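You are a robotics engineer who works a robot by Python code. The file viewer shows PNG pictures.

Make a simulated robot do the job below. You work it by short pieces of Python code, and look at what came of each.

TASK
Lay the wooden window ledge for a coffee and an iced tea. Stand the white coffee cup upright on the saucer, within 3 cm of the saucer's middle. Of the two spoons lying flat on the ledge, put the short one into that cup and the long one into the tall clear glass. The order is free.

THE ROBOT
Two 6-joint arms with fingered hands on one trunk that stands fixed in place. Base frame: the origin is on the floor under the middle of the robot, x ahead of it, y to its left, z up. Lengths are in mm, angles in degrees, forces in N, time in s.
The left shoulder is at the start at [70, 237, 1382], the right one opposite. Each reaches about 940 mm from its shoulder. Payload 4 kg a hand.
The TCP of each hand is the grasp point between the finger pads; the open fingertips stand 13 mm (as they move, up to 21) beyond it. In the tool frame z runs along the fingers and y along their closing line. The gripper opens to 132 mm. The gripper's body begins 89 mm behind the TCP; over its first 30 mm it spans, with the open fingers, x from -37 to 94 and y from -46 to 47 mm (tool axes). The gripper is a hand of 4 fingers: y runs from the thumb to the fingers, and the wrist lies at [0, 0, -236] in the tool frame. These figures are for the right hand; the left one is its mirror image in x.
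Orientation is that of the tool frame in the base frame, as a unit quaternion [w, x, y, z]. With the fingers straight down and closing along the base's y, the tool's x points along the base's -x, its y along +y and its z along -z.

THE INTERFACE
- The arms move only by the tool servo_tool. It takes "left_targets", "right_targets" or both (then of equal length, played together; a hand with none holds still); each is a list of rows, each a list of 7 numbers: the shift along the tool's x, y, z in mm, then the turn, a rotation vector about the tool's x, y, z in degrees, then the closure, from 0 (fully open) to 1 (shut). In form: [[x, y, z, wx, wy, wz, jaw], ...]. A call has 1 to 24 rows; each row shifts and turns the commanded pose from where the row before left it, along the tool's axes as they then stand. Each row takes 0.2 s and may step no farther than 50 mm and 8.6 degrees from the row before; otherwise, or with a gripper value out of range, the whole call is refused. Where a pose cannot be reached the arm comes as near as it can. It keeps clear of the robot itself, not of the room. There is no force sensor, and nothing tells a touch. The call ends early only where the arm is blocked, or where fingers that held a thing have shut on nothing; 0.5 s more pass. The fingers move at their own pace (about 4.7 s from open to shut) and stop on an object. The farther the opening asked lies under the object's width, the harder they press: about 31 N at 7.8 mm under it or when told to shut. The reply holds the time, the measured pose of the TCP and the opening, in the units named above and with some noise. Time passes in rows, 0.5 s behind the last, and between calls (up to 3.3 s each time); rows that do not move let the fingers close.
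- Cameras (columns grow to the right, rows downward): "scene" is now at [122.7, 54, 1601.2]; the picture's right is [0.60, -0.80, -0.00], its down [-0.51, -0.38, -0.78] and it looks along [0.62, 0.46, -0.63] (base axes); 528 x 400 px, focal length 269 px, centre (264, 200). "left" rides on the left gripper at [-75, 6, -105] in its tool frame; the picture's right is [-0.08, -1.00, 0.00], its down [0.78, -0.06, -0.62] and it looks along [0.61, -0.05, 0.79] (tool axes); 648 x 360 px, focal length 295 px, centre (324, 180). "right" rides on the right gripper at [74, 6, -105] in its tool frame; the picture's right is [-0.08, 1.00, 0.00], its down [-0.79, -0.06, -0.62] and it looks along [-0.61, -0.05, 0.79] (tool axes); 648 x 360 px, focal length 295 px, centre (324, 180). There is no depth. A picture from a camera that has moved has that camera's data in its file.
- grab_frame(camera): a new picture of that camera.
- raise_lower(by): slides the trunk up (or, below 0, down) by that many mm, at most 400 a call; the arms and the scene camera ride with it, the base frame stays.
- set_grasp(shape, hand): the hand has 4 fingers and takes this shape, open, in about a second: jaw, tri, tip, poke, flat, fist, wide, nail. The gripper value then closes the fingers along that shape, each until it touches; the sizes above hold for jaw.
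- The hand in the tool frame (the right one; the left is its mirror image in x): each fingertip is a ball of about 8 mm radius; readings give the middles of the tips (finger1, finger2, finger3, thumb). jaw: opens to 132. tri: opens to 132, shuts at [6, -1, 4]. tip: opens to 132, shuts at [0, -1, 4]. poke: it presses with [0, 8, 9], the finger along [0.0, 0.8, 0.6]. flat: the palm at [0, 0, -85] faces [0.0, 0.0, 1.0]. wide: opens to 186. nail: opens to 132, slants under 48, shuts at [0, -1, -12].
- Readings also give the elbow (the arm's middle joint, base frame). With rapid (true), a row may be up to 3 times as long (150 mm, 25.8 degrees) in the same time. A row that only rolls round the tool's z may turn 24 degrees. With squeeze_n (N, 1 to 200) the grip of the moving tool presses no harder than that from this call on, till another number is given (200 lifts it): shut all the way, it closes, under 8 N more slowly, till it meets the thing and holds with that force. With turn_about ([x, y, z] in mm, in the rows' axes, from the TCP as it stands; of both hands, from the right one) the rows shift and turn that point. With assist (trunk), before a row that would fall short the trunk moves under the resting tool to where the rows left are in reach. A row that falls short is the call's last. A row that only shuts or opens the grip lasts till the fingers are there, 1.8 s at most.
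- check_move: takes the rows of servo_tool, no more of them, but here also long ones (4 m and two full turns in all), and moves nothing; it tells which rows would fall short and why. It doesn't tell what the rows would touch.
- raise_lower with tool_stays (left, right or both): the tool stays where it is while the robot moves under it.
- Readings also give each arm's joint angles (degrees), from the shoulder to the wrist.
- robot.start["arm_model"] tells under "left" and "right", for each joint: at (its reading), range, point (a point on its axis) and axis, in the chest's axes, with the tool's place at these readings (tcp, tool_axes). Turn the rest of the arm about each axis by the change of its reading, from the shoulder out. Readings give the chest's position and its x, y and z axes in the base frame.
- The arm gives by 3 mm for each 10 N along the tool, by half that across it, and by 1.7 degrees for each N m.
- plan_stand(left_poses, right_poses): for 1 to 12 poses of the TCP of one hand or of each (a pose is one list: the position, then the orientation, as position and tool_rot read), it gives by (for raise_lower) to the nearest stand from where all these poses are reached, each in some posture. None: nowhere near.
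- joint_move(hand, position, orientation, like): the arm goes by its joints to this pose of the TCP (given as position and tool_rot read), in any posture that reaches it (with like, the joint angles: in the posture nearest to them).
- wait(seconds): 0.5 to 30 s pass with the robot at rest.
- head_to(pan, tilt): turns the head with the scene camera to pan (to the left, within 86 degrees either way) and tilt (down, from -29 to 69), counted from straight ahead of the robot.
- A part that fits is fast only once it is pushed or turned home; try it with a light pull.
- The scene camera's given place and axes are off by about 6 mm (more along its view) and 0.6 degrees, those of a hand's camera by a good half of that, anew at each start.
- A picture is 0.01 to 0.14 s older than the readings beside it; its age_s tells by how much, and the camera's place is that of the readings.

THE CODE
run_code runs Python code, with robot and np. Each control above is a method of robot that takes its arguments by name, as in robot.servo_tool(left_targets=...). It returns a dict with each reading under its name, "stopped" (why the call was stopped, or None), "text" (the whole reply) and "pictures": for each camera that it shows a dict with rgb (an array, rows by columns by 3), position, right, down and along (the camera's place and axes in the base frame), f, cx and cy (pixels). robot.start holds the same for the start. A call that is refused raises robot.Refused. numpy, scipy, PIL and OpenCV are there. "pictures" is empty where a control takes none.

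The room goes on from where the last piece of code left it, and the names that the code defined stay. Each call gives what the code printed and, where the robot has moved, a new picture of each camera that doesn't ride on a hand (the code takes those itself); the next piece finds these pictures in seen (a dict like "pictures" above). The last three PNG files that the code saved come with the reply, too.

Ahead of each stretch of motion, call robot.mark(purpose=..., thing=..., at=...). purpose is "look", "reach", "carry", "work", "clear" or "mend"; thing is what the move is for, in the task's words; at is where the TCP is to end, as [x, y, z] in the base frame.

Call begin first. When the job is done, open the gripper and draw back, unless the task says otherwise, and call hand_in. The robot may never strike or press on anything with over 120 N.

Request:
begin()

```text
The code runs in /workdir/runs/start0.
clock: 0.0
left_position: [415.4, 494.6, 1436.1]
left_tool_rot: [0.0, 0.0, 1.0, 0.0]
left_gripper_width: 131.7
left_shape: jaw
left_fingertips: [[-23.3, 74.4, 5.2], [-0.3, 74.0, 5.2], [22.6, 74.0, 5.1], [0.0, -75.8, 4.6]]
left_joint angles: [6.1, 134.5, 0.0, 94.8, -45.2, 92.7, -86.5]
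left_elbow: [73.2, 490.4, 1635.4]
right_position: [435.9, -371.8, 1295.8]
right_tool_rot: [0.0, 0.0, 1.0, 0.0]
right_gripper_width: 132.0
right_shape: jaw
right_fingertips: [[23.3, 74.5, 5.2], [0.2, 74.0, 5.3], [-22.6, 73.6, 4.5], [-0.2, -74.1, 4.0]]
right_joint angles: [-5.5, 144.3, 0.0, 117.6, -40.9, 62.6, 107.7]
right_elbow: [128.3, -446.9, 1668.5]
trunk travel left (down, up): [-865.0, 75.0]
chest position: [0.1, 0.7, 1381.8]
chest axes: [[1.0, -0.0001, -0.0003], [0.0001, 1.0, -0.0001], [0.0003, 0.0001, 1.0]]
head pan, tilt: [36.7, 39.1]
at 0 s; pictures: scene
```

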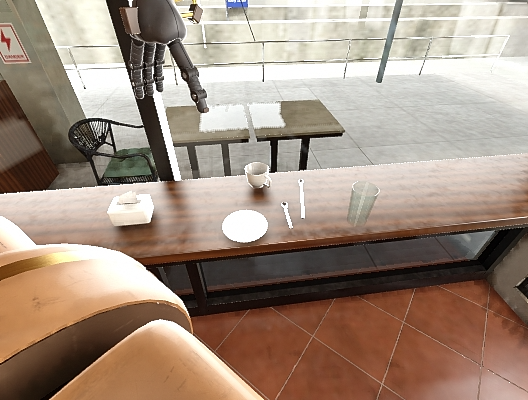

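```python
from PIL import Image
import json
print({k:v for k,v in robot.start.items() if k not in('pictures','text')})
def save(p,name,crop=None,s=2):
    im=Image.fromarray(p['rgb'])
    if crop: im=im.crop(crop)
    im=im.resize((int(im.width*s),int(im.height*s)),Image.LANCZOS); im.save(name)
P0={}
for c in ['scene','left','right']:
    r=robot.grab_frame(camera=c); p=r['pictures'][c]; P0[c]=p
    print(c,{k:v for k,v in p.items() if k!='rgb'})
save(P0['scene'],'a.png',(200,140,400,260),6)
save(P0['left'],'b.png'); save(P0['right'],'c.png')
```

```text
{'stopped': None, 'clock': 0.0, 'left_position': [415.4, 494.6, 1436.1], 'left_tool_rot': [0.0, 0.0, 1.0, 0.0], 'left_gripper_width': 131.7, 'left_shape': 'jaw', 'left_fingertips': [[-23.3, 74.4, 5.2], [-0.3, 74.0, 5.2], [22.6, 74.0, 5.1], [0.0, -75.8, 4.6]], 'left_joint angles': [6.1, 134.5, 0.0, 94.8, -45.2, 92.7, -86.5], 'left_elbow': [73.2, 490.4, 1635.4], 'right_position': [435.9, -371.8, 1295.8], 'right_tool_rot': [0.0, 0.0, 1.0, 0.0], 'right_gripper_width': 132.0, 'right_shape': 'jaw', 'right_fingertips': [[23.3, 74.5, 5.2], [0.2, 74.0, 5.3], [-22.6, 73.6, 4.5], [-0.2, -74.1, 4.0]], 'right_joint angles': [-5.5, 144.3, 0.0, 117.6, -40.9, 62.6, 107.7], 'right_elbow': [128.3, -446.9, 1668.5], 'trunk travel left (down, up)': [-865.0, 75.0], 'chest position': [0.1, 0.7, 1381.8], 'chest axes': [[1.0, -0.0001, -0.0003], [0.0001, 1.0, -0.0001], [0.0003, 0.0001, 1.0]], 'head pan, tilt': [36.7, 39.1], 'arm_model': {'left': {'at': [6.1, 134.46, 0.0, 94.82, -45.25, 92.7, -86.53], 'range': [[-66.0, 170.0], [-23.0, 147.0], [0.0, 0.0], [2.0, 144.0], [-164.0, 164.0], [-115.0, 115.0], [-172.0, 172.0]], 'point': [[69.6, 163.7, 0.3], [69.6, 236.6, 0.3], [61.6, 313.4, 75.2], [74.0, 492.4, 253.2], [183.3, 508.1, 280.4], [414.9, 494.2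, 291.5], [414.9, 494.1, 236.5]], 'axis': [[0.0, -1.0, -0.0001], [0.9943, 0.0, 0.1065], [0.0, 0.0, 0.0], [0.076, 0.7005, -0.7096], [-0.9971, 0.06, -0.0476], [0.0601, 0.9982, -0.0004], [-0.0005, 0.0005, 1.0]], 'slides': [False, False, False, False, False, False, False], 'tcp': [415.0, 494.1, 55.1], 'tool_axes': [[-1.0, -0.0004, -0.0005], [-0.0004, 1.0, -0.0005], [0.0005, -0.0005, -1.0]]}, 'right': {'at': [-5.54, 144.25, 0.0, 117.57, -40.86, 62.64, 107.69], 'range': [[-66.0, 170.0], [-23.0, 147.0], [0.0, 0.0], [2.0, 144.0], [-164.0, 164.0], [-115.0, 115.0], [-172.0, 172.0]], 'point': [[69.6, -163.8, 0.3], [69.6, -236.8, 0.3], [78.0, -299.6, 87.1], [128.8, -446.2, 286.8], [237.8, -432.8, 257.6], [434.4, -370.0, 150.9], [434.4, -370.0, 95.9]], 'axis': [[0.0, -1.0, -0.0001], [-0.9954, 0.0, 0.0963], [0.0, 0.0, 0.0], [0.0563, 0.8116, 0.5815], [0.8462, 0.2704, -0.4592], [-0.3041, 0.9526, 0.0005], [0.0003, 0.0006, -1.0]], 'slides': [False, False, False, False, False, False, False], 'tcp': [434.5, -369.9, -85.4], 'tool_axes': [[-1.0, -0.0002, -0.0003], [-0.0002, 1.0, 0.0006], [0.0003, 0.0006, -1.0]]}}}
scene {'position': array([ 122.7,   54. , 1601.2]), 'right': array([ 5.982e-01, -8.013e-01, -1.000e-04]), 'down': array([-0.5053, -0.3771, -0.7762]), 'along': array([ 0.6219,  0.4644, -0.6305]), 'f': 268.6, 'cx': 264.0, 'cy': 200.0, 'age_s': 0.063}
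left {'position': array([ 490.3,  500.5, 1541.4]), 'right': array([ 7.880e-02, -9.969e-01, -8.000e-04]), 'down': array([-0.7846, -0.0625,  0.6168]), 'along': array([-0.6149, -0.0479, -0.7871]), 'f': 295.4, 'cx': 324.0, 'cy': 180.0, 'age_s': 0.085}
right {'position': array([ 360.8, -363.2, 1399.9]), 'right': array([0.078 , 0.997 , 0.0011]), 'down': array([ 0.7844, -0.062 ,  0.6172]), 'along': array([ 0.6154, -0.0473, -0.7868]), 'f': 295.4, 'cx': 324.0, 'cy': 180.0, 'age_s': 0.073}
at 0 s; pictures: a.png, b.png, c.png
```

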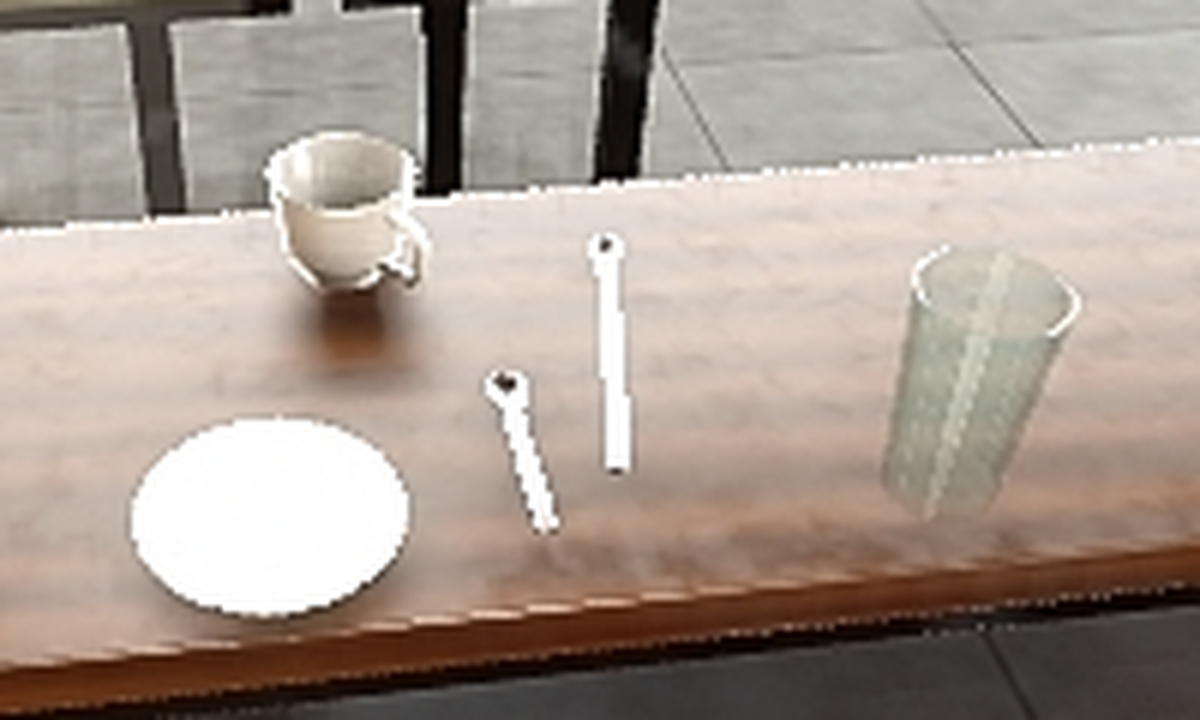

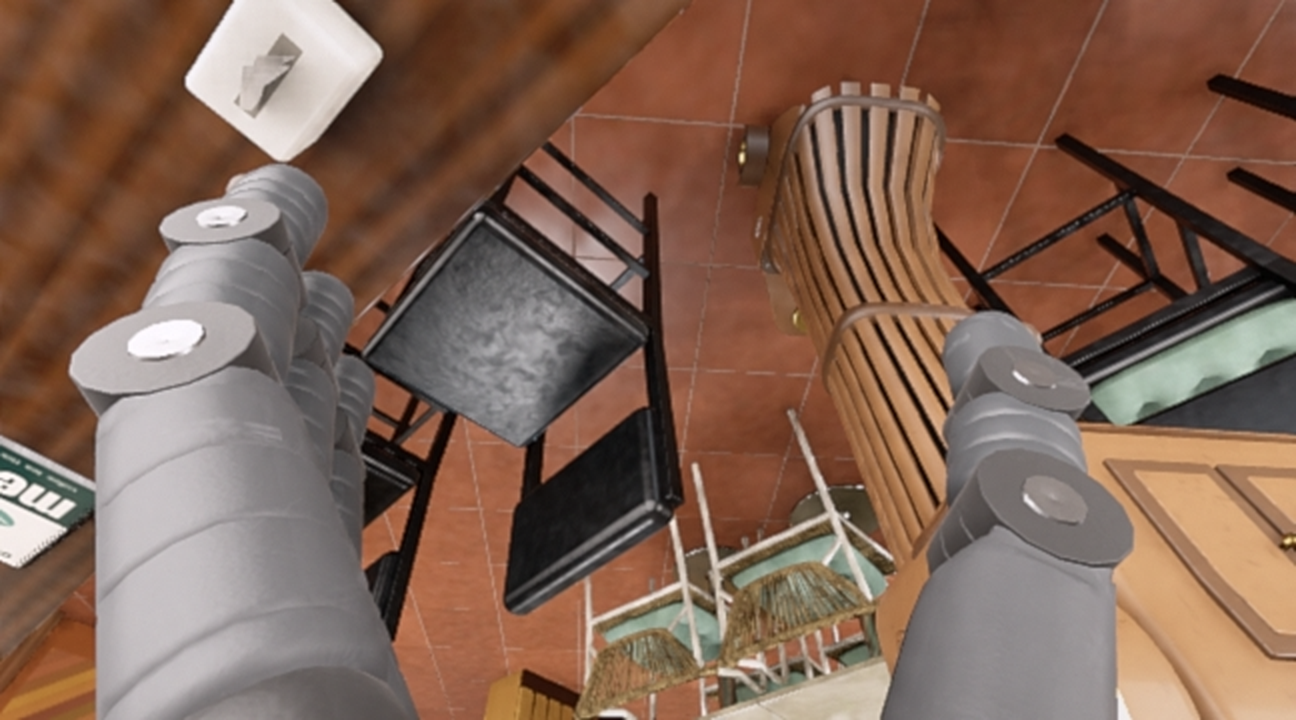

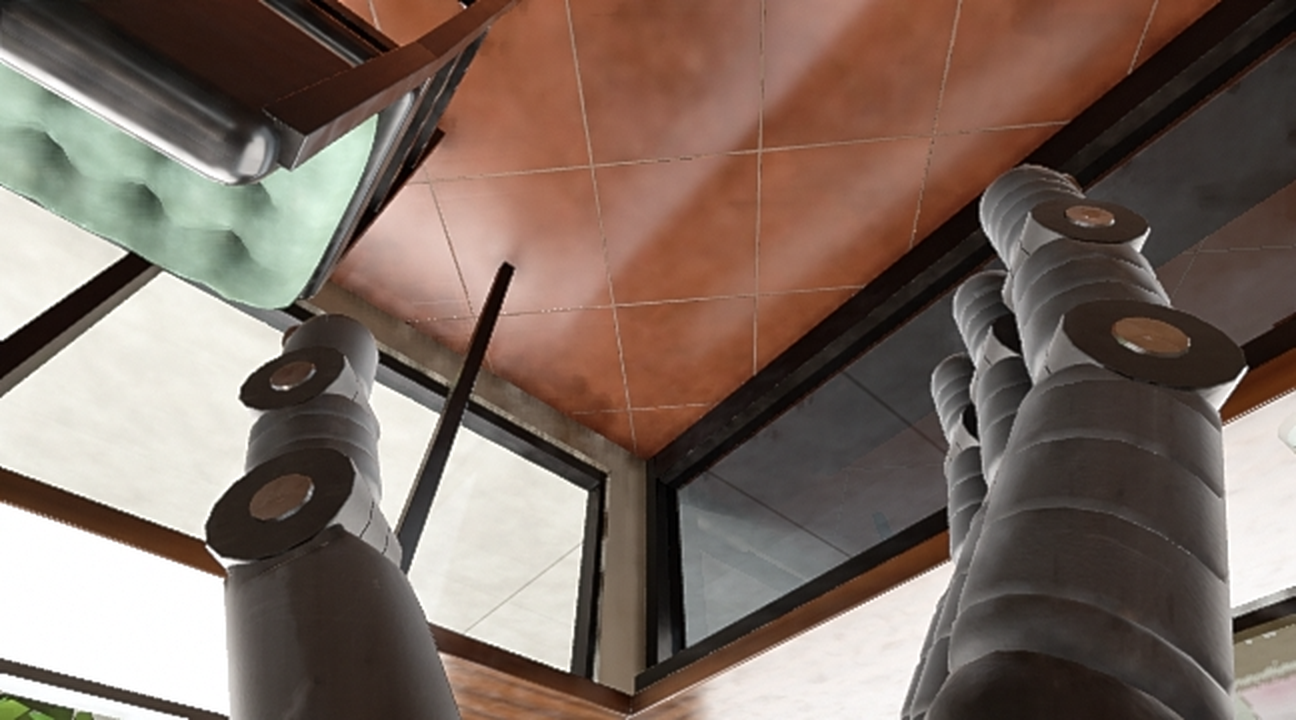

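```python
from scipy.spatial.transform import Rotation as Rot
def ray(p,u,v):
    d=p['along']+p['right']*(u-p['cx'])/p['f']+p['down']*(v-p['cy'])/p['f']
    return np.array(p['position'],float),d/np.linalg.norm(d)
def onz(p,u,v,z):
    o,d=ray(p,u,v); return o+d*(z-o[2])/d[2]
def proj(p,X):
    q=np.array(X,float)-p['position']; w=q@p['along']
    return np.stack([p['cx']+p['f']*(q@p['right'])/w,p['cy']+p['f']*(q@p['down'])/w],-1)
def tri(obs):
    A=np.zeros((3,3));b=np.zeros(3)
    for p,u,v in obs:
        o,d=ray(p,u,v);M=np.eye(3)-np.outer(d,d);A+=M;b+=M@o
    X=np.linalg.solve(A,b)
    return X,[np.round(proj(p,X)-[u,v],1) for p,u,v in obs]
np.set_printoptions(precision=3,suppress=True)
save(P0['scene'],'a.png',(90,170,210,290),8)
save(P0['left'],'b.png',(60,0,380,200),4)
save(P0['scene'],'c.png',None,2.5)
```

```text
at 0 s; pictures: a.png, b.png, c.png
```

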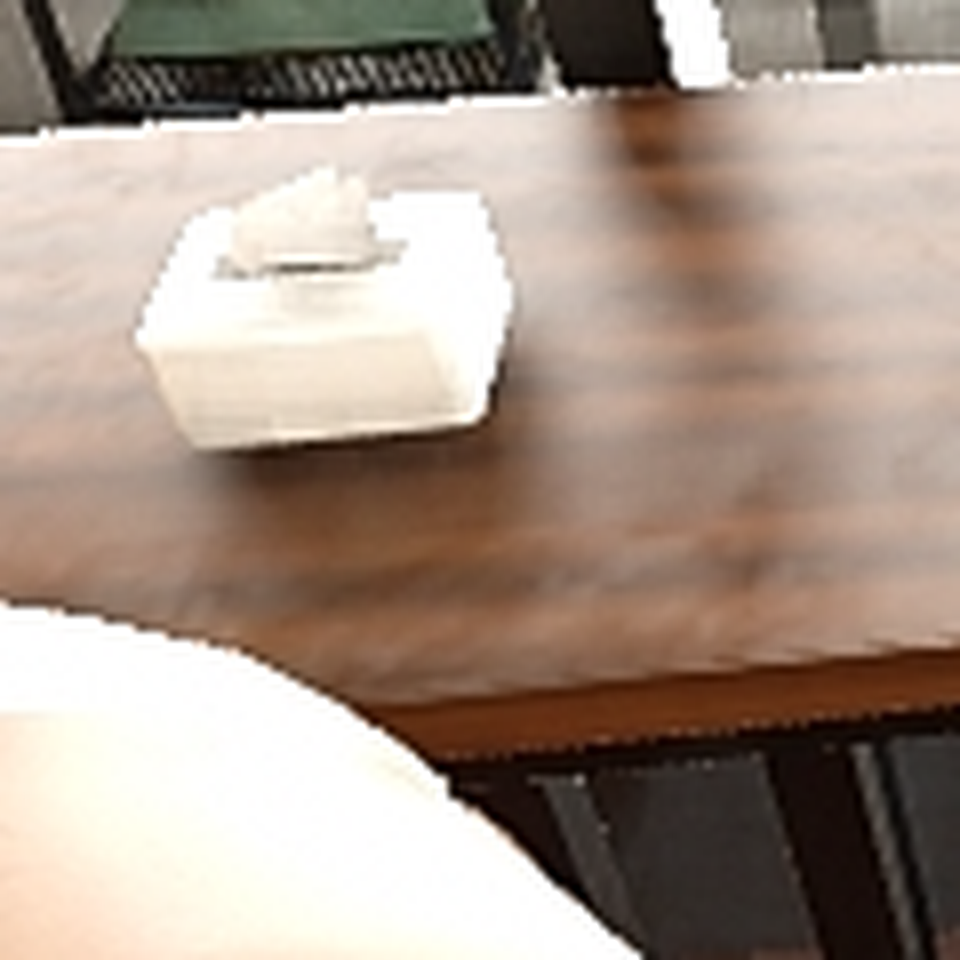

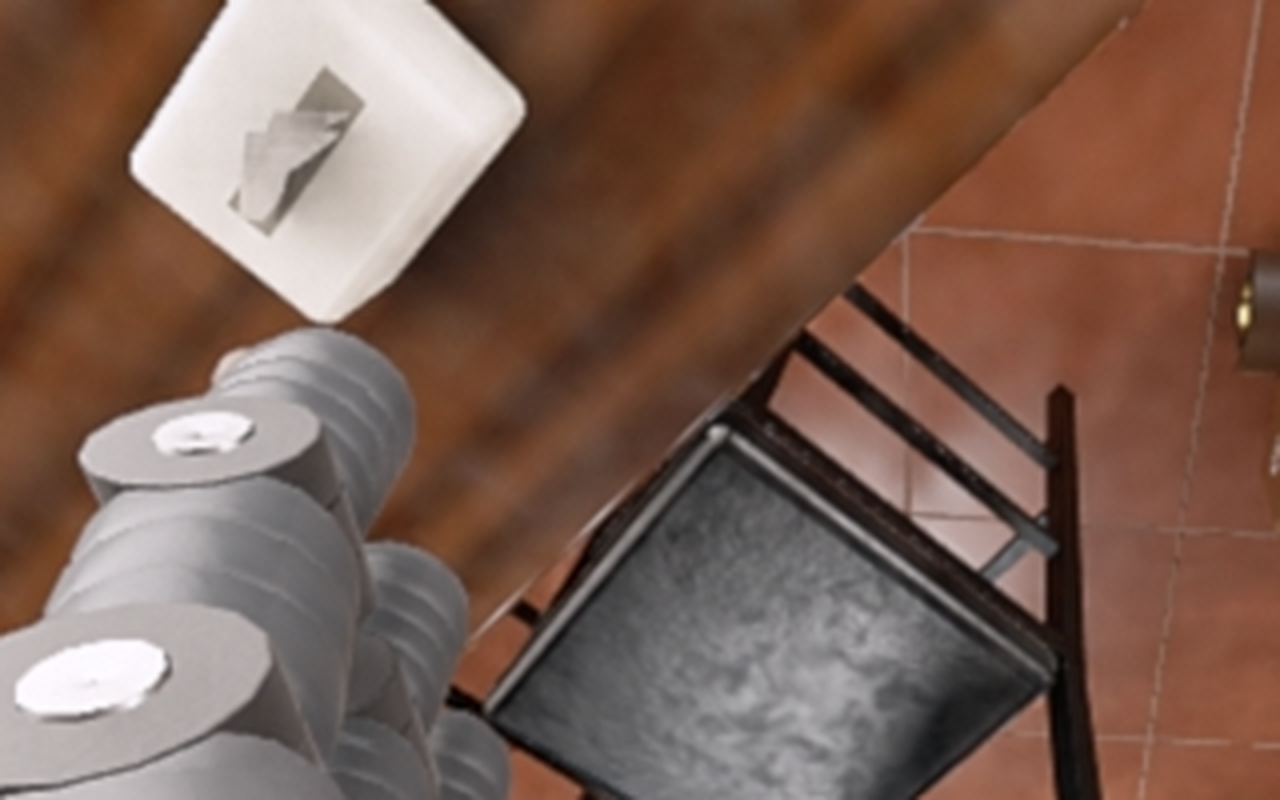

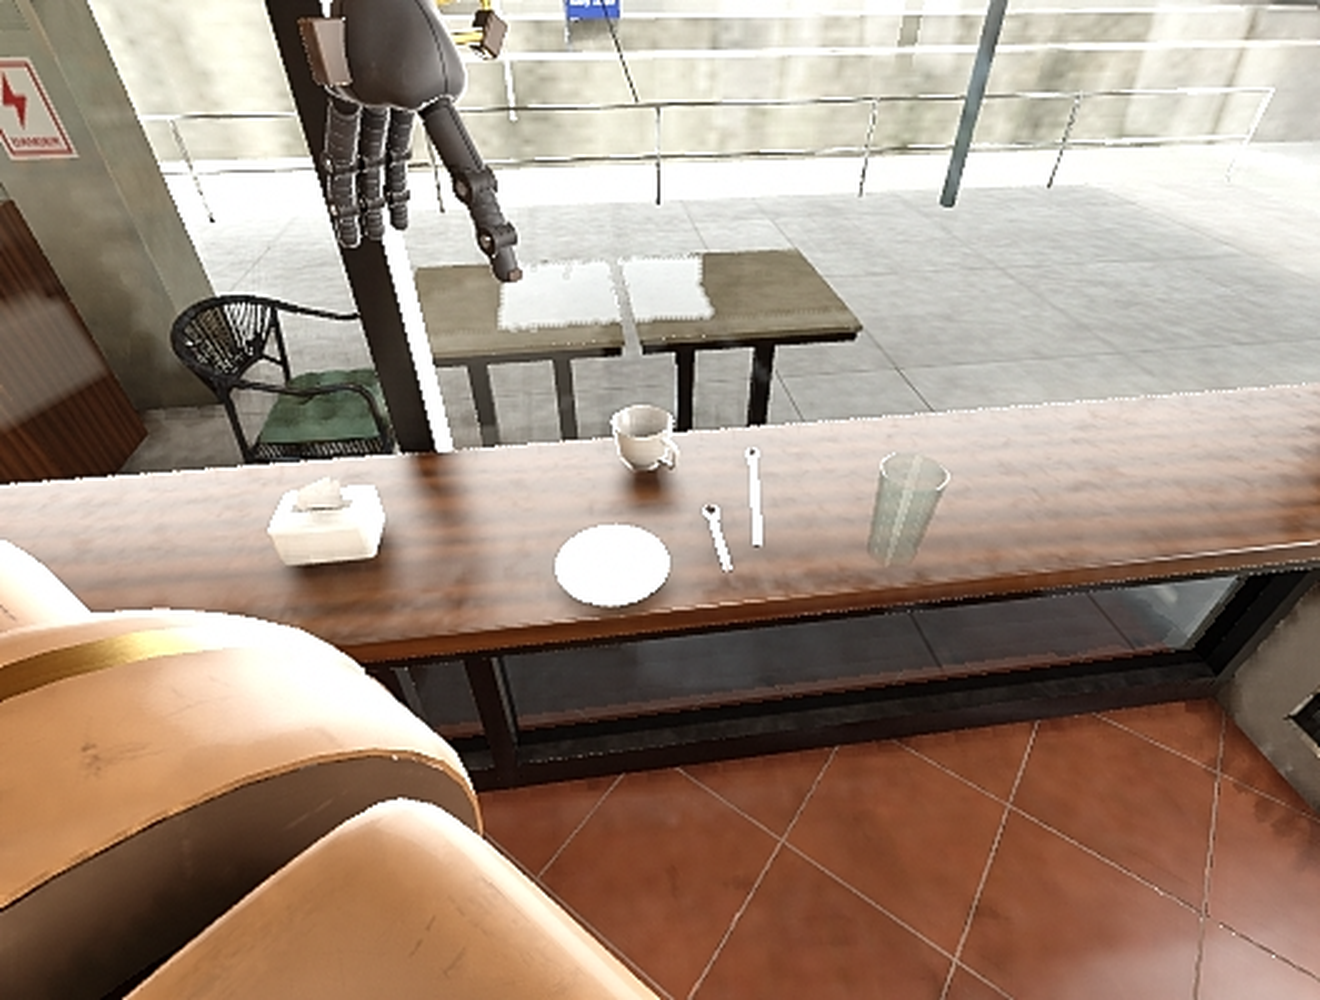

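```python
S=P0['scene'];L=P0['left'];Rr=P0['right']
print(tri([(S,150,222.75),(L,191.25,27.5)]))
print(tri([(S,107.5,213),(L,140.5,80.5)]))
print(tri([(S,140,201.5),(L,146.2,21.2)]))
for z in [950,1000,1025,1050,1075,1100]:
    a=onz(S,136.25,258.5,z);b=onz(S,400,140+543/6,z)
    c=onz(L,177.5,160,z);d=onz(L,342.5,3.75,z)
    e=onz(Rr,950/2,560/2,z); f=onz(Rr,1225/2,425/2,z)
    t=(b-a)/np.linalg.norm(b-a);n=np.array([-t[1],t[0],0])
    print(z,a,b,t,[(x-a)@n for x in (c,d,e,f)])
```

```text
(array([ 383.834,  692.584, 1033.726]), [array([-2.9, -0.5]), array([ 3.5, -4.1])])
(array([ 312.345,  766.016, 1086.333]), [array([-2.3, -0.7]), array([ 2.7, -2.9])])
(array([ 397.2  ,  732.62 , 1088.897]), [array([-2. , -0.5]), array([ 2.8, -3.2])])
950 [307.865 675.775 950.   ] [908.653  68.369 950.   ] [ 0.703 -0.711  0.   ] [np.float64(-72.2373698223431), np.float64(-71.4749123131527), np.float64(59.07121524197433), np.float64(58.94077888092853)]
1000 [ 293.648  628.034 1000.   ] [ 848.307   67.266 1000.   ] [ 0.703 -0.711  0.   ] [np.float64(-21.90451012635636), np.float64(-21.206514699444597), np.float64(19.169980650150634), np.float64(19.054040439476665)]
1025 [ 286.539  604.164 1025.   ] [ 818.133   66.714 1025.   ] [ 0.703 -0.711  0.   ] [np.float64(3.2619197216368963), np.float64(3.927684107409466), np.float64(-0.7806366457612195), np.float64(-0.889328781249356)]
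1050 [ 279.431  580.293 1050.   ] [ 787.96    66.162 1050.   ] [ 0.703 -0.711  0.   ] [np.float64(28.428349569630292), np.float64(29.061882914263546), np.float64(-20.73125394167291), np.float64(-20.832698001975192)]
1075 [ 272.322  556.423 1075.   ] [ 757.787   65.611 1075.   ] [ 0.703 -0.711  0.   ] [np.float64(53.594779417623485), np.float64(54.196081721117544), np.float64(-40.68187123758496), np.float64(-40.776067222701094)]
1100 [ 265.214  532.553 1100.   ] [ 727.614   65.059 1100.   ] [ 0.703 -0.711  0.   ] [np.float64(78.76120926561686), np.float64(79.33028052797165), np.float64(-60.632488533496705), np.float64(-60.719436443427085)]
at 0 s; pictures: none, as the robot has not moved
```

```python
Z=1023
def A(x,y): return (200+x/6,140+y/6)
pts={'saucerL':(131,515,Z+15),'saucerR':(410,512,Z+15),'saucerT':(275,417,Z+15),'saucerB':(268,616,Z+15),
'cupbase_front':(343,292,Z),'sbowl':(506,385,Z+3),'stip':(503,369,Z+3),'send':(547,532,Z+3),'lbowl':(606,247,Z+3),'ltip':(605,233,Z+3),'lend':(619,472,Z+3),'gbase_front':(932,520,Z),'gbaseL':(884,480,Z),'gbaseR':(998,497,Z),'far1':(0,233,Z),'far2':(1200,140,Z)}
for k,(x,y,z) in pts.items(): print(k,onz(S,*A(x,y),z))
for h in (60,70,80,90):
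    q=[onz(S,*A(x,y),Z+h) for x,y in [(268,172),(417,170),(343,131),(343,211)]]
    print('cup',h,(q[0]+q[1])/2,np.linalg.norm(q[0]-q[1]),np.linalg.norm(q[2]-q[3]))
for h in (120,130,140,150,160):
    q=[onz(S,*A(x,y),Z+h) for x,y in [(912,282),(1080,302),(990,245),(1000,340)]]
    print('glass',h,(q[0]+q[1])/2,np.linalg.norm(q[0]-q[1]),np.linalg.norm(q[2]-q[3]))
fr=[robot.grab_frame(camera='scene')['pictures']['scene']['rgb'].astype(float) for i in range(6)]
Sm=dict(S);Sm['rgb']=np.mean(fr,0).astype(np.uint8)
save(Sm,'a.png',(235,150,315,240),12)
save(Sm,'b.png',(335,170,395,235),14)
```

```text
saucerL [ 505.595  496.425 1038.   ]
saucerR [ 590.007  386.862 1038.   ]
saucerT [ 605.113  486.499 1038.   ]
saucerB [ 495.215  399.317 1038.   ]
cupbase_front [ 730.166  538.324 1023.   ]
sbowl [ 712.937  410.186 1026.   ]
stip [ 723.638  419.253 1026.   ]
send [ 629.461  330.661 1026.   ]
lbowl [ 861.291  433.874 1026.   ]
ltip [ 874.098  442.184 1026.   ]
lend [ 689.122  324.053 1026.   ]
gbase_front [ 756.095  180.24  1023.   ]
gbaseL [ 769.394  211.684 1023.   ]
gbaseR [ 792.488  159.474 1023.   ]
far1 [ 649.993  749.743 1023.   ]
far2 [1218.019  175.414 1023.   ]
cup 60 [ 762.231  562.361 1083.   ] 88.78975342756743 88.51780373427358
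cup 70 [ 749.89   552.551 1093.   ] 87.07632707813542 86.80962535267822
cup 80 [ 737.549  542.741 1103.   ] 85.3629007287035 85.10144697108286
cup 90 [ 725.207  532.931 1113.   ] 83.64947437927144 83.39326858948739
glass 120 [ 789.715  189.2   1143.   ] 76.8768716789423 77.63206115305577
glass 130 [ 775.158  186.249 1153.   ] 75.19907002728489 75.93777784548145
glass 140 [ 760.6    183.299 1163.   ] 73.52126837562746 74.243494537907
glass 150 [ 746.043  180.348 1173.   ] 71.84346672397002 72.54921123033277
glass 160 [ 731.486  177.397 1183.   ] 70.16566507231266 70.85492792275832
at 0 s; pictures: a.png, b.png
```

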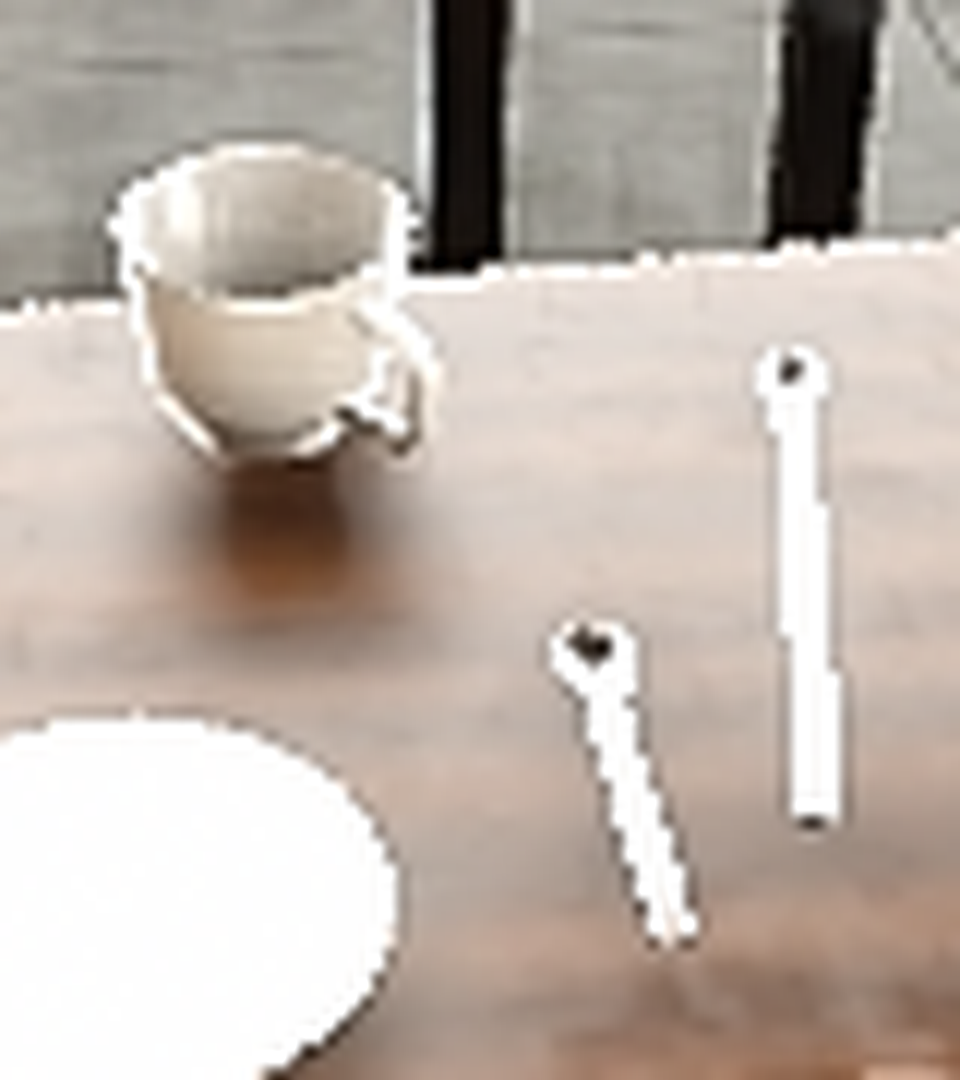

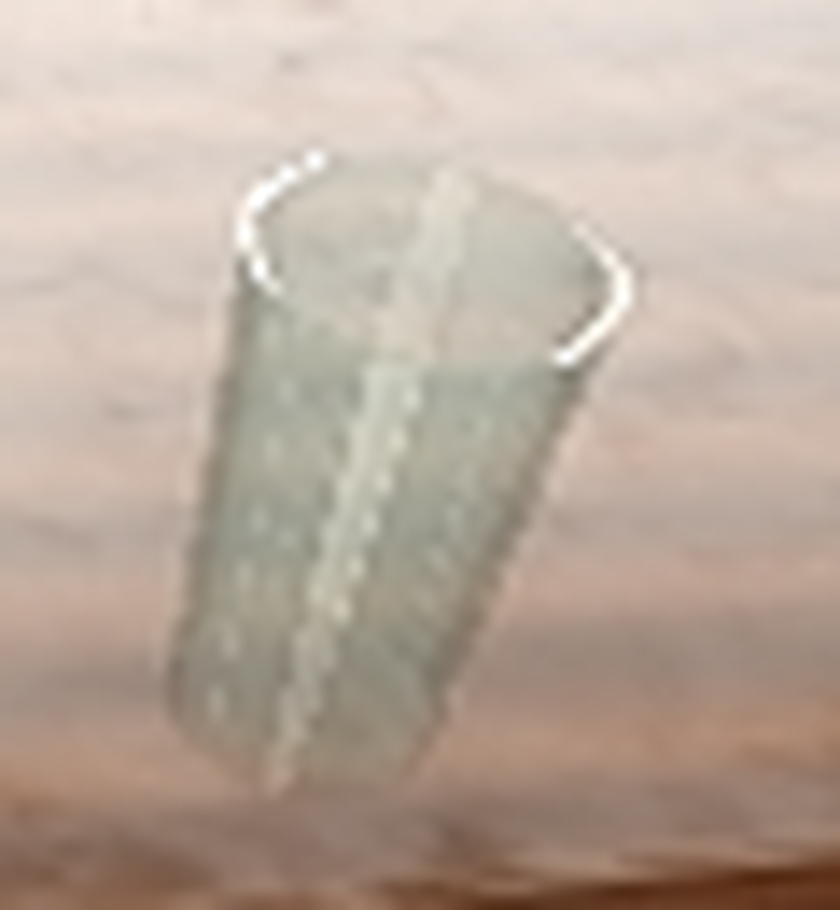

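```python
from scipy.optimize import least_squares
from scipy.spatial.transform import Slerp
AM=robot.start['arm_model']['left']
q0=np.array(AM['at']);PT=np.array(AM['point']);AX=np.array(AM['axis']);RG=np.array(AM['range'])
chest=np.array(robot.start['chest position'])
def fk(q,full=False):
    R=np.eye(3);t=np.zeros(3);pts=[]
    for i in range(7):
        pts.append(R@PT[i]+t+chest)
        if i==2: continue
        Ri=Rot.from_rotvec(AX[i]/np.linalg.norm(AX[i])*np.radians(q[i]-q0[i])).as_matrix()
        t=R@(PT[i]-Ri@PT[i])+t;R=R@Ri
    p=R@np.array(AM['tcp'])+t+chest;Rt=R@np.array(AM['tool_axes']).T
    return (p,Rt,pts) if full else (p,Rt)
IDX=[0,1,3,4,5,6]
def ik(p,R,qs):
    def f(x):
        q=np.zeros(7);q[IDX]=x;pp,RR=fk(q)
        return np.r_[pp-p,300*Rot.from_matrix(R.T@RR).as_rotvec()]
    s=least_squares(f,np.array(qs)[IDX]);q=np.zeros(7);q[IDX]=s.x
    return q,np.linalg.norm(s.fun)
def ori(yaw,tilt,roll=0):
    # fingers lean by tilt toward heading yaw; roll 0: camera on the far/upper side
    d=np.array([np.cos(np.radians(yaw)),np.sin(np.radians(yaw)),0]);t=np.radians(tilt);up=np.array([0,0,1.])
    z=np.sin(t)*d-np.cos(t)*up;x=-np.cos(t)*d-np.sin(t)*up
    return np.c_[x,np.cross(z,x),z]@Rot.from_euler('z',roll,degrees=True).as_matrix()
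def q2R(q): return Rot.from_quat([q[1],q[2],q[3],q[0]]).as_matrix()
def trace(seq,q,n=10,verbose=False):
    p,R=fk(q)
    for name,p1,R1 in seq:
        p1=np.array(p1,float);sl=Slerp([0,1],Rot.from_matrix([R,R1]));qs=[];em=0
        for s in np.linspace(0,1,n+1)[1:]:
            q,e=ik(p+(p1-p)*s,sl(s).as_matrix(),q);qs.append(q);em=max(e,em)
        qs=np.array(qs);m=np.minimum(qs-RG[:,0],RG[:,1]-qs).min(0)[IDX]
        print(name,np.round(q),'err',round(em,1),'margin',np.round(m),'minJ6',round(np.abs(qs[:,5]).min()),'turn',round(np.degrees(Rot.from_matrix(R.T@R1).magnitude())),'elbow',np.round(fk(q,True)[2][3]))
        p,R=p1,R1
    return q
seq=[('pre',[695,480,1180],ori(52,35)),('cup',[748,551,1070],ori(52,35)),('lift',[730,540,1130],ori(52,35)),('saucer',[549,442,1078],ori(52,35)),('up',[530,420,1180],ori(52,30)),
('longpre',[725,347,1100],ori(32.5,0)),('long',[725,347,1025],ori(32.5,0)),('lup',[725,347,1150],ori(32.5,0))]
q=trace(seq,q0)
for yw in (-80,-60,-45,-20):
    print(yw)
    q1=trace([('gl_above',[800,170,1340],ori(yw,75,180)),('gl_in',[800,170,1200],ori(yw,75,180)),('spre',[655,355,1150],ori(43,0,180)),('short',[655,355,1025],ori(43,0,180)),('sup',[655,355,1150],ori(43,0,180)),('c_ab',[570,420,1200],ori(yw,65)),('c_in',[570,420,1125],ori(yw,65))],q)
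```

```text
pre [-48. 161.   0.  85. -69.  34.   1.] err 0.0 margin [ 18. -14.  44.  95.  30.  92.] minJ6 34 turn 62 elbow [ 343.  353. 1586.]
cup [-71. 158.   0.  59. -56.  29. -15.] err 0.0 margin [ -5. -14.  57.  95.  82. 157.] minJ6 29 turn 0 elbow [ 395.  369. 1462.]
lift [-60. 157.   0.  69. -62.  31. -11.] err 0.0 margin [ -4. -11.  58. 102.  84. 158.] minJ6 29 turn 0 elbow [ 372.  375. 1521.]
saucer [ -47.  155.    0.  116. -119.   38.   53.] err 0.0 margin [  8. -10.  28.  45.  77. 119.] minJ6 30 turn 0 elbow [ 329.  387. 1582.]
up [-29. 154.   0. 121. -93.  38.  27.] err 0.0 margin [ 21.  -8.  23.  47.  77. 121.] minJ6 38 turn 5 elbow [ 251.  392. 1651.]
longpre [-71. 170.   0.  47.  -4.  62. -65.] err 0.0 margin [ -5. -23.  28.  80.  53. 107.] minJ6 31 turn 36 elbow [ 413.  301. 1470.]
long [-79. 170.   0.  42.  -2.  58. -66.] err 0.0 margin [-13. -23.  40. 160.  54. 106.] minJ6 58 turn 0 elbow [ 422.  300. 1416.]
lup [-66. 170.   0.  48.  -5.  66. -65.] err 0.0 margin [-12. -23.  42. 159.  49. 106.] minJ6 58 turn 0 elbow [ 404.  302. 1498.]
-80
gl_above [-83. 167.   0.  10.  73.  91.  -4.] err 29.1 margin [-17. -22.   8.  91.  16. 109.] minJ6 78 turn 97 elbow [ 420.  317. 1392.]
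gl_in [-95. 167.   0.  10.  76.  87. -15.] err 12.5 margin [-29. -20.   8.  88.  24. 157.] minJ6 87 turn 0 elbow [ 415.  316. 1322.]
spre [-53. 166.   0.  74. -11.  53. 128.] err 0.0 margin [-12. -19.  40.  92.  39.  44.] minJ6 28 turn 136 elbow [ 365.  325. 1568.]
short [-67. 166.   0.  70.  -8.  43. 126.] err 0.0 margin [ -1. -19.  68. 153.  63.  44.] minJ6 43 turn 0 elbow [ 402.  321. 1491.]
sup [-53. 166.   0.  74. -11.  53. 128.] err 0.0 margin [  1. -19.  69. 153.  62.  44.] minJ6 44 turn 0 elbow [ 365.  325. 1568.]
c_ab [-54. 130.   0.  69.  29.  83. 141.] err 0.0 margin [ 11. -15.  63. 135.  32.  31.] minJ6 57 turn 84 elbow [ 273.  513. 1491.]
c_in [-67. 133.   0.  64.  37.  84. 132.] err 0.0 margin [ -1.  14.  62. 127.  31.  32.] minJ6 83 turn 0 elbow [ 307.  500. 1447.]
-60
gl_above [-57. 166.   0.  63.  79.  63. -27.] err 0.5 margin [-15. -22.   8.  85.  20. 110.] minJ6 63 turn 110 elbow [ 378.  324. 1546.]
gl_in [-72. 167.   0.  58.  86.  65. -38.] err 0.0 margin [ -6. -20.  56.  78.  50. 134.] minJ6 63 turn 0 elbow [ 411.  320. 1461.]
spre [-53. 166.   0.  74. -11.  53. 128.] err 0.0 margin [  1. -19.  53.  77.  60.  44.] minJ6 19 turn 121 elbow [ 365.  325. 1568.]
short [-67. 166.   0.  70.  -8.  43. 126.] err 0.0 margin [ -1. -19.  68. 153.  63.  44.] minJ6 43 turn 0 elbow [ 402.  321. 1491.]
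sup [-53. 166.   0.  74. -11.  53. 128.] err 0.0 margin [  1. -19.  69. 153.  62.  44.] minJ6 44 turn 0 elbow [ 365.  325. 1568.]
c_ab [-34. 112.   0.  89.  15.  54. 156.] err 0.0 margin [ 14. -15.  55. 146.  53.  16.] minJ6 54 turn 97 elbow [ 172.  569. 1478.]
c_in [-51. 120.   0.  84.  34.  57. 137.] err 0.0 margin [ 15.  27.  56. 130.  58.  18.] minJ6 54 turn 0 elbow [ 228.  549. 1468.]
-45
gl_above [-49. 168.   0.  80.  96.  48. -39.] err 0.0 margin [ -3. -21.  34.  68.  37. 111.] minJ6 48 turn 120 elbow [ 353.  312. 1590.]
gl_in [-64. 168.   0.  76. 106.  53. -53.] err 0.0 margin [  2. -21.  64.  58.  62. 119.] minJ6 48 turn 0 elbow [ 400.  309. 1506.]
spre [-53. 166.   0.  74. -11.  53. 128.] err 0.0 margin [  7. -21.  49.  54.  62.  44.] minJ6 12 turn 110 elbow [ 365.  325. 1568.]
short [-67. 166.   0.  70.  -8.  43. 126.] err 0.0 margin [ -1. -19.  68. 153.  63.  44.] minJ6 43 turn 0 elbow [ 402.  321. 1491.]
sup [-53. 166.   0.  74. -11.  53. 128.] err 0.0 margin [  1. -19.  69. 153.  62.  44.] minJ6 44 turn 0 elbow [ 365.  325. 1568.]
c_ab [-13.  90.   0.  99. -27.  37. 193.] err 13.5 margin [ 14. -14.  45. 137.  60. -21.] minJ6 37 turn 108 elbow [ 100.  596. 1375.]
c_in [-36. 104.   0.  98.  20.  33. 148.] err 11.9 margin [ 30.  43.  45. 138.  79. -19.] minJ6 31 turn 0 elbow [ 145.  586. 1431.]
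-20
gl_above [-41. 178.   0.  96. 144.  36. -67.] err 0.0 margin [  1. -31.  44.  20.  47. 105.] minJ6 34 turn 139 elbow [ 330.  248. 1630.]
gl_in [-58. 178.   0.  92. 152.  48. -77.] err 0.0 margin [  8. -31.  48.  12.  67.  95.] minJ6 37 turn 0 elbow [ 391.  248. 1544.]
spre [-53. 166.   0.  74. 169. -53. -52.] err 0.0 margin [ 12. -31.  45.  -5.  62.  98.] minJ6 1 turn 95 elbow [ 365.  325. 1568.]
short [-67. 167.   0.  70. 172. -43. -54.] err 0.0 margin [ -1. -20.  68.  -8.  63. 118.] minJ6 43 turn 0 elbow [ 402.  321. 1491.]
sup [-53. 166.   0.  74. 169. -53. -52.] err 0.0 margin [  1. -19.  69.  -8.  62. 119.] minJ6 44 turn 0 elbow [ 365.  325. 1568.]
c_ab [-14.  90.   0. 116.  61. -15. 115.] err 45.5 margin [ 16. -14.  28. -20.  64.  57.] minJ6 15 turn 128 elbow [ 100.  596. 1374.]
c_in [-28.  90.   0. 114. -14.  -6. 185.] err 43.7 margin [ 38.  57.  29. 107. 101. -13.] minJ6 6 turn 0 elbow [  97.  596. 1368.]
at 0 s; pictures: none, as the robot has not moved
```

```python
chest0=np.array(robot.start['chest position'])
def allik(p,R):
    out=[]
    for s in ([20,20,0,80,0,-80,0],[20,20,0,80,0,80,0],[20,20,0,80,150,80,0],[20,20,0,80,-150,80,0],[20,20,0,80,150,-80,0],[-30,140,0,80,0,60,0],[-30,140,0,80,150,-60,0]):
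        q,e=ik(np.array(p,float),R,np.array(s,float));q=(q+180)%360-180
        if e<1 and not any(np.abs(q-o).max()<2 for o in out): out.append(q)
    return [(np.round(q),round(np.minimum(q-RG[:,0],RG[:,1]-q)[IDX].min())) for q in out]
for dz in (0,70):
    chest=chest0+[0,0,dz];print('---',dz)
    for name,p,R in seq+[('shortB',[655,355,1025],ori(43,0,180)),('shortA',[655,355,1025],ori(43,0)),('glA',[800,170,1340],ori(-45,75,180)),('glB',[800,170,1340],ori(-45,75)),('cB',[570,420,1125],ori(-45,65)),('cA',[570,420,1125],ori(-45,65,180))]:
        print(name,[(list(map(int,q)),m) for q,m in allik(p,R) if m>-8])
chest=chest0.copy()
print(robot.plan_stand(left_poses=[[655,355,1025]+list(np.roll(Rot.from_matrix(ori(43,0,180)).as_quat(),1)),[725,347,1025]+list(np.roll(Rot.from_matrix(ori(32,0,0)).as_quat(),1))])['text'])
```

```text
--- 0
pre [([46, 19, 0, 85, -10, -105, 126], 10), ([46, 19, 0, 85, 170, 105, -54], -6)]
cup [([48, 22, 0, 59, -7, -81, 128], 34)]
lift [([48, 23, 0, 69, -6, -91, 127], 24)]
saucer [([16, 25, 0, 116, -3, -110, 139], 5)]
up [([-29, 154, 0, 121, -93, 38, 27], -7), ([-29, 154, 0, 121, 88, -38, -153], -7)]
longpre [([62, 10, 0, 47, 5, -110, 115], 5)]
long [([59, 10, 0, 42, 5, -101, 115], 14)]
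lup [([66, 10, 0, 48, 5, -115, 115], 0)]
shortB [([43, 14, 0, 70, 11, -114, -52], 1), ([43, 14, 0, 70, -169, 114, 128], -5)]
shortA [([43, 13, 0, 70, 11, -114, 128], 1), ([43, 13, 0, 70, -169, 114, -52], -5)]
glA [([52, 12, 0, 80, 59, -72, -125], 35), ([52, 12, 0, 80, -121, 72, 55], 35)]
glB [([52, 12, 0, 80, 59, -72, 55], 35), ([52, 12, 0, 80, -121, 72, -125], 35)]
cB [([-36, 104, 0, 98, -160, -33, -32], 4), ([-36, 104, 0, 98, 20, 33, 148], 24), ([-12, 77, 0, 98, 137, -38, 16], 27)]
cA [([-36, 104, 0, 98, 21, 33, -32], 30), ([-12, 76, 0, 98, -43, 38, 16], 46), ([-12, 76, 0, 98, 137, -38, -164], 8)]
--- 70
pre [([40, 18, 0, 83, -9, -98, 130], 17), ([40, 18, 0, 83, 171, 98, -50], -7)]
cup [([46, 20, 0, 52, -8, -72, 131], 41)]
lift [([44, 22, 0, 66, -6, -84, 130], 31)]
saucer [([9, 22, 0, 112, -6, -99, 141], 16)]
up [([20, 25, 0, 120, 2, -120, 139], -5)]
longpre [([59, 10, 0, 43, 5, -102, 115], 13)]
long [([58, 9, 0, 31, 5, -90, 114], 25)]
lup [([61, 10, 0, 47, 5, -108, 115], 7)]
shortB [([40, 13, 0, 64, 10, -105, -53], 10), ([40, 13, 0, 64, -170, 105, 127], -6)]
shortA [([40, 13, 0, 64, 10, -105, 127], 10), ([40, 13, 0, 64, -170, 105, -53], -6)]
glA [([46, 12, 0, 79, 61, -68, -131], 35), ([46, 12, 0, 79, -119, 68, 49], 35)]
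glB [([46, 12, 0, 79, 61, -68, 49], 35), ([46, 12, 0, 79, -119, 68, -131], 35)]
cB [([-7, 61, 0, 91, 122, -46, 17], 42), ([-59, 119, 0, 91, -122, -46, -62], 7), ([-7, 61, 0, 91, -58, 46, -163], 9)]
cA [([-59, 119, 0, 91, 58, 46, -62], 7), ([-7, 61, 0, 91, -58, 46, 17], 53)]
by: None
at 0 s; pictures: scene
```

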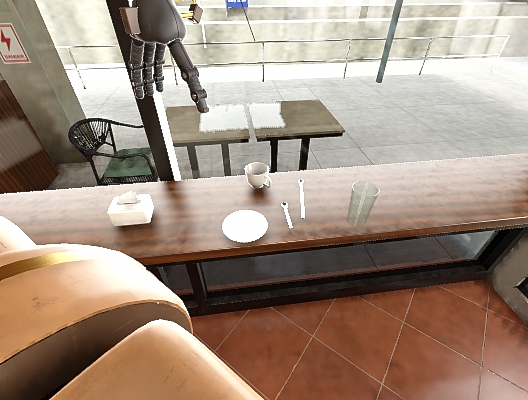

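```python
def Q(R): return [float(v) for v in np.roll(Rot.from_matrix(R).as_quat(),1)]
def ps(p,R):
    r=robot.plan_stand(left_poses=[[float(v) for v in p]+Q(R)]);return r['text']
for name,p,R in seq+[('shortB',[655,355,1025],ori(43,0,180)),('shortA',[655,355,1025],ori(43,0)),('longB',[725,347,1025],ori(32,0,180)),('shortB10',[655,355,1025],ori(43,10,180)),('shortA10',[655,355,1025],ori(43,10)),('shortB20',[655,355,1025],ori(43,20,180)),('shortA20',[655,355,1025],ori(43,20)),('glA',[800,170,1340],ori(-45,75,180)),('glB',[800,170,1340],ori(-45,75)),('cB',[570,420,1125],ori(-45,65)),('cA',[570,420,1125],ori(-45,65,180))]:
    print(name,ps(p,R))
for z in (900,1000,1100): print(onz(L,337,252,z),onz(L,255,303,z))
```

```text
pre by: 0.0
cup by: -100.0
lift by: 0.0
saucer by: 0.0
up by: None
longpre by: 0.0
long by: -100.0
lup by: 0.0
shortB by: 0.0
shortA by: 0.0
longB by: -100.0
shortB10 by: 0.0
shortA10 by: 0.0
shortB20 by: 0.0
shortA20 by: 0.0
glA by: 0.0
glB by: 0.0
cB by: 0.0
cA by: 0.0
[-318.169  392.721  900.   ] [-671.292  692.808  900.   ]
[-192.122  409.525 1000.   ] [-490.189  662.825 1000.   ]
[ -66.074  426.329 1100.   ] [-309.087  632.843 1100.   ]
at 0 s; pictures: scene
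```

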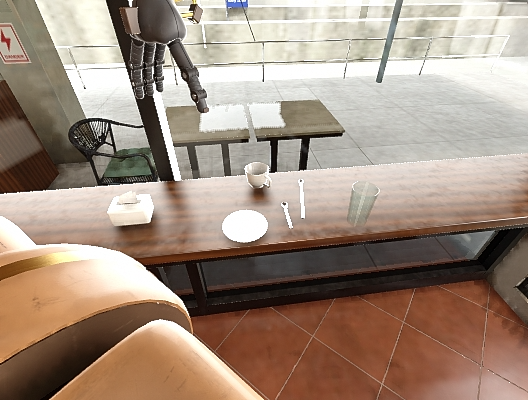

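```python
cur={'p':np.array(robot.start['left_position']),'R':q2R(robot.start['left_tool_rot']),'j':0.0}
def row(p0,R0,p1,R1,j):
    return [float(v) for v in np.r_[R0.T@(np.array(p1)-p0),np.degrees(Rot.from_matrix(R0.T@R1).as_rotvec()),j]]
for name,p,R in seq[:2]+seq[3:4]+seq[5:7]+[('shortB',[655,355,1025],ori(43,0,180))]:
    r=robot.check_move(left_targets=[row(cur['p'],cur['R'],p,R,0)]);print(name,r['text'],'\n')
```

```text
pre left hand would fall short: row 1 (row 1: joint 2 at its end (1 is at the shoulder); short by 126.0 mm and 20.0 degrees; another posture of the arm reaches the last pose; with assist the robot looks for a place from which the rows are in reach)
left fingertips at the last pose, as now bent (base frame): [[650.0, 542.0, 1190.0], [638.0, 527.0, 1177.0], [627.0, 512.0, 1164.0], [756.0, 435.0, 1178.0]] 

cup left hand would fall short: row 1 (row 1: joint 2 at its end (1 is at the shoulder); short by 143.0 mm and 17.0 degrees; another posture of the arm reaches the last pose; with assist the robot looks for a place from which the rows are in reach)
left fingertips at the last pose, as now bent (base frame): [[703.0, 613.0, 1080.0], [691.0, 598.0, 1067.0], [680.0, 583.0, 1054.0], [809.0, 506.0, 1068.0]] 

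saucer left hand would fall short: row 1 (row 1: joint 2 at its end (1 is at the shoulder); short by 40.0 mm and 6.0 degrees; another posture of the arm reaches the last pose; with assist the robot looks for a place from which the rows are in reach)
left fingertips at the last pose, as now bent (base frame): [[504.0, 504.0, 1088.0], [492.0, 489.0, 1075.0], [481.0, 474.0, 1062.0], [610.0, 396.0, 1076.0]] 

longpre left hand would fall short: row 1 (row 1: joint 2 at its end (1 is at the shoulder); short by 306.0 mm and 21.0 degrees; another posture of the arm reaches the last pose; with assist the robot looks for a place from which the rows are in reach)
left fingertips at the last pose, as now bent (base frame): [[705.0, 421.0, 1096.0], [685.0, 409.0, 1096.0], [666.0, 397.0, 1096.0], [766.0, 282.0, 1097.0]] 

long left hand would fall short: row 1 (row 1: joint 2 at its end (1 is at the shoulder); short by 317.0 mm and 20.0 degrees; another posture of the arm reaches the last pose; with assist the robot looks for a place from which the rows are in reach)
left fingertips at the last pose, as now bent (base frame): [[705.0, 421.0, 1021.0], [685.0, 409.0, 1021.0], [666.0, 396.0, 1021.0], [766.0, 282.0, 1022.0]] 

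shortB left hand would fall short: row 1 (row 1: joint 2 at its end (1 is at the shoulder); short by 250.0 mm and 69.0 degrees; another posture of the arm reaches the last pose; with assist the robot looks for a place from which the rows are in reach)
left fingertips at the last pose, as now bent (base frame): [[689.0, 285.0, 1021.0], [706.0, 300.0, 1021.0], [722.0, 316.0, 1021.0], [603.0, 410.0, 1022.0]]
at 0 s; pictures: scene
```

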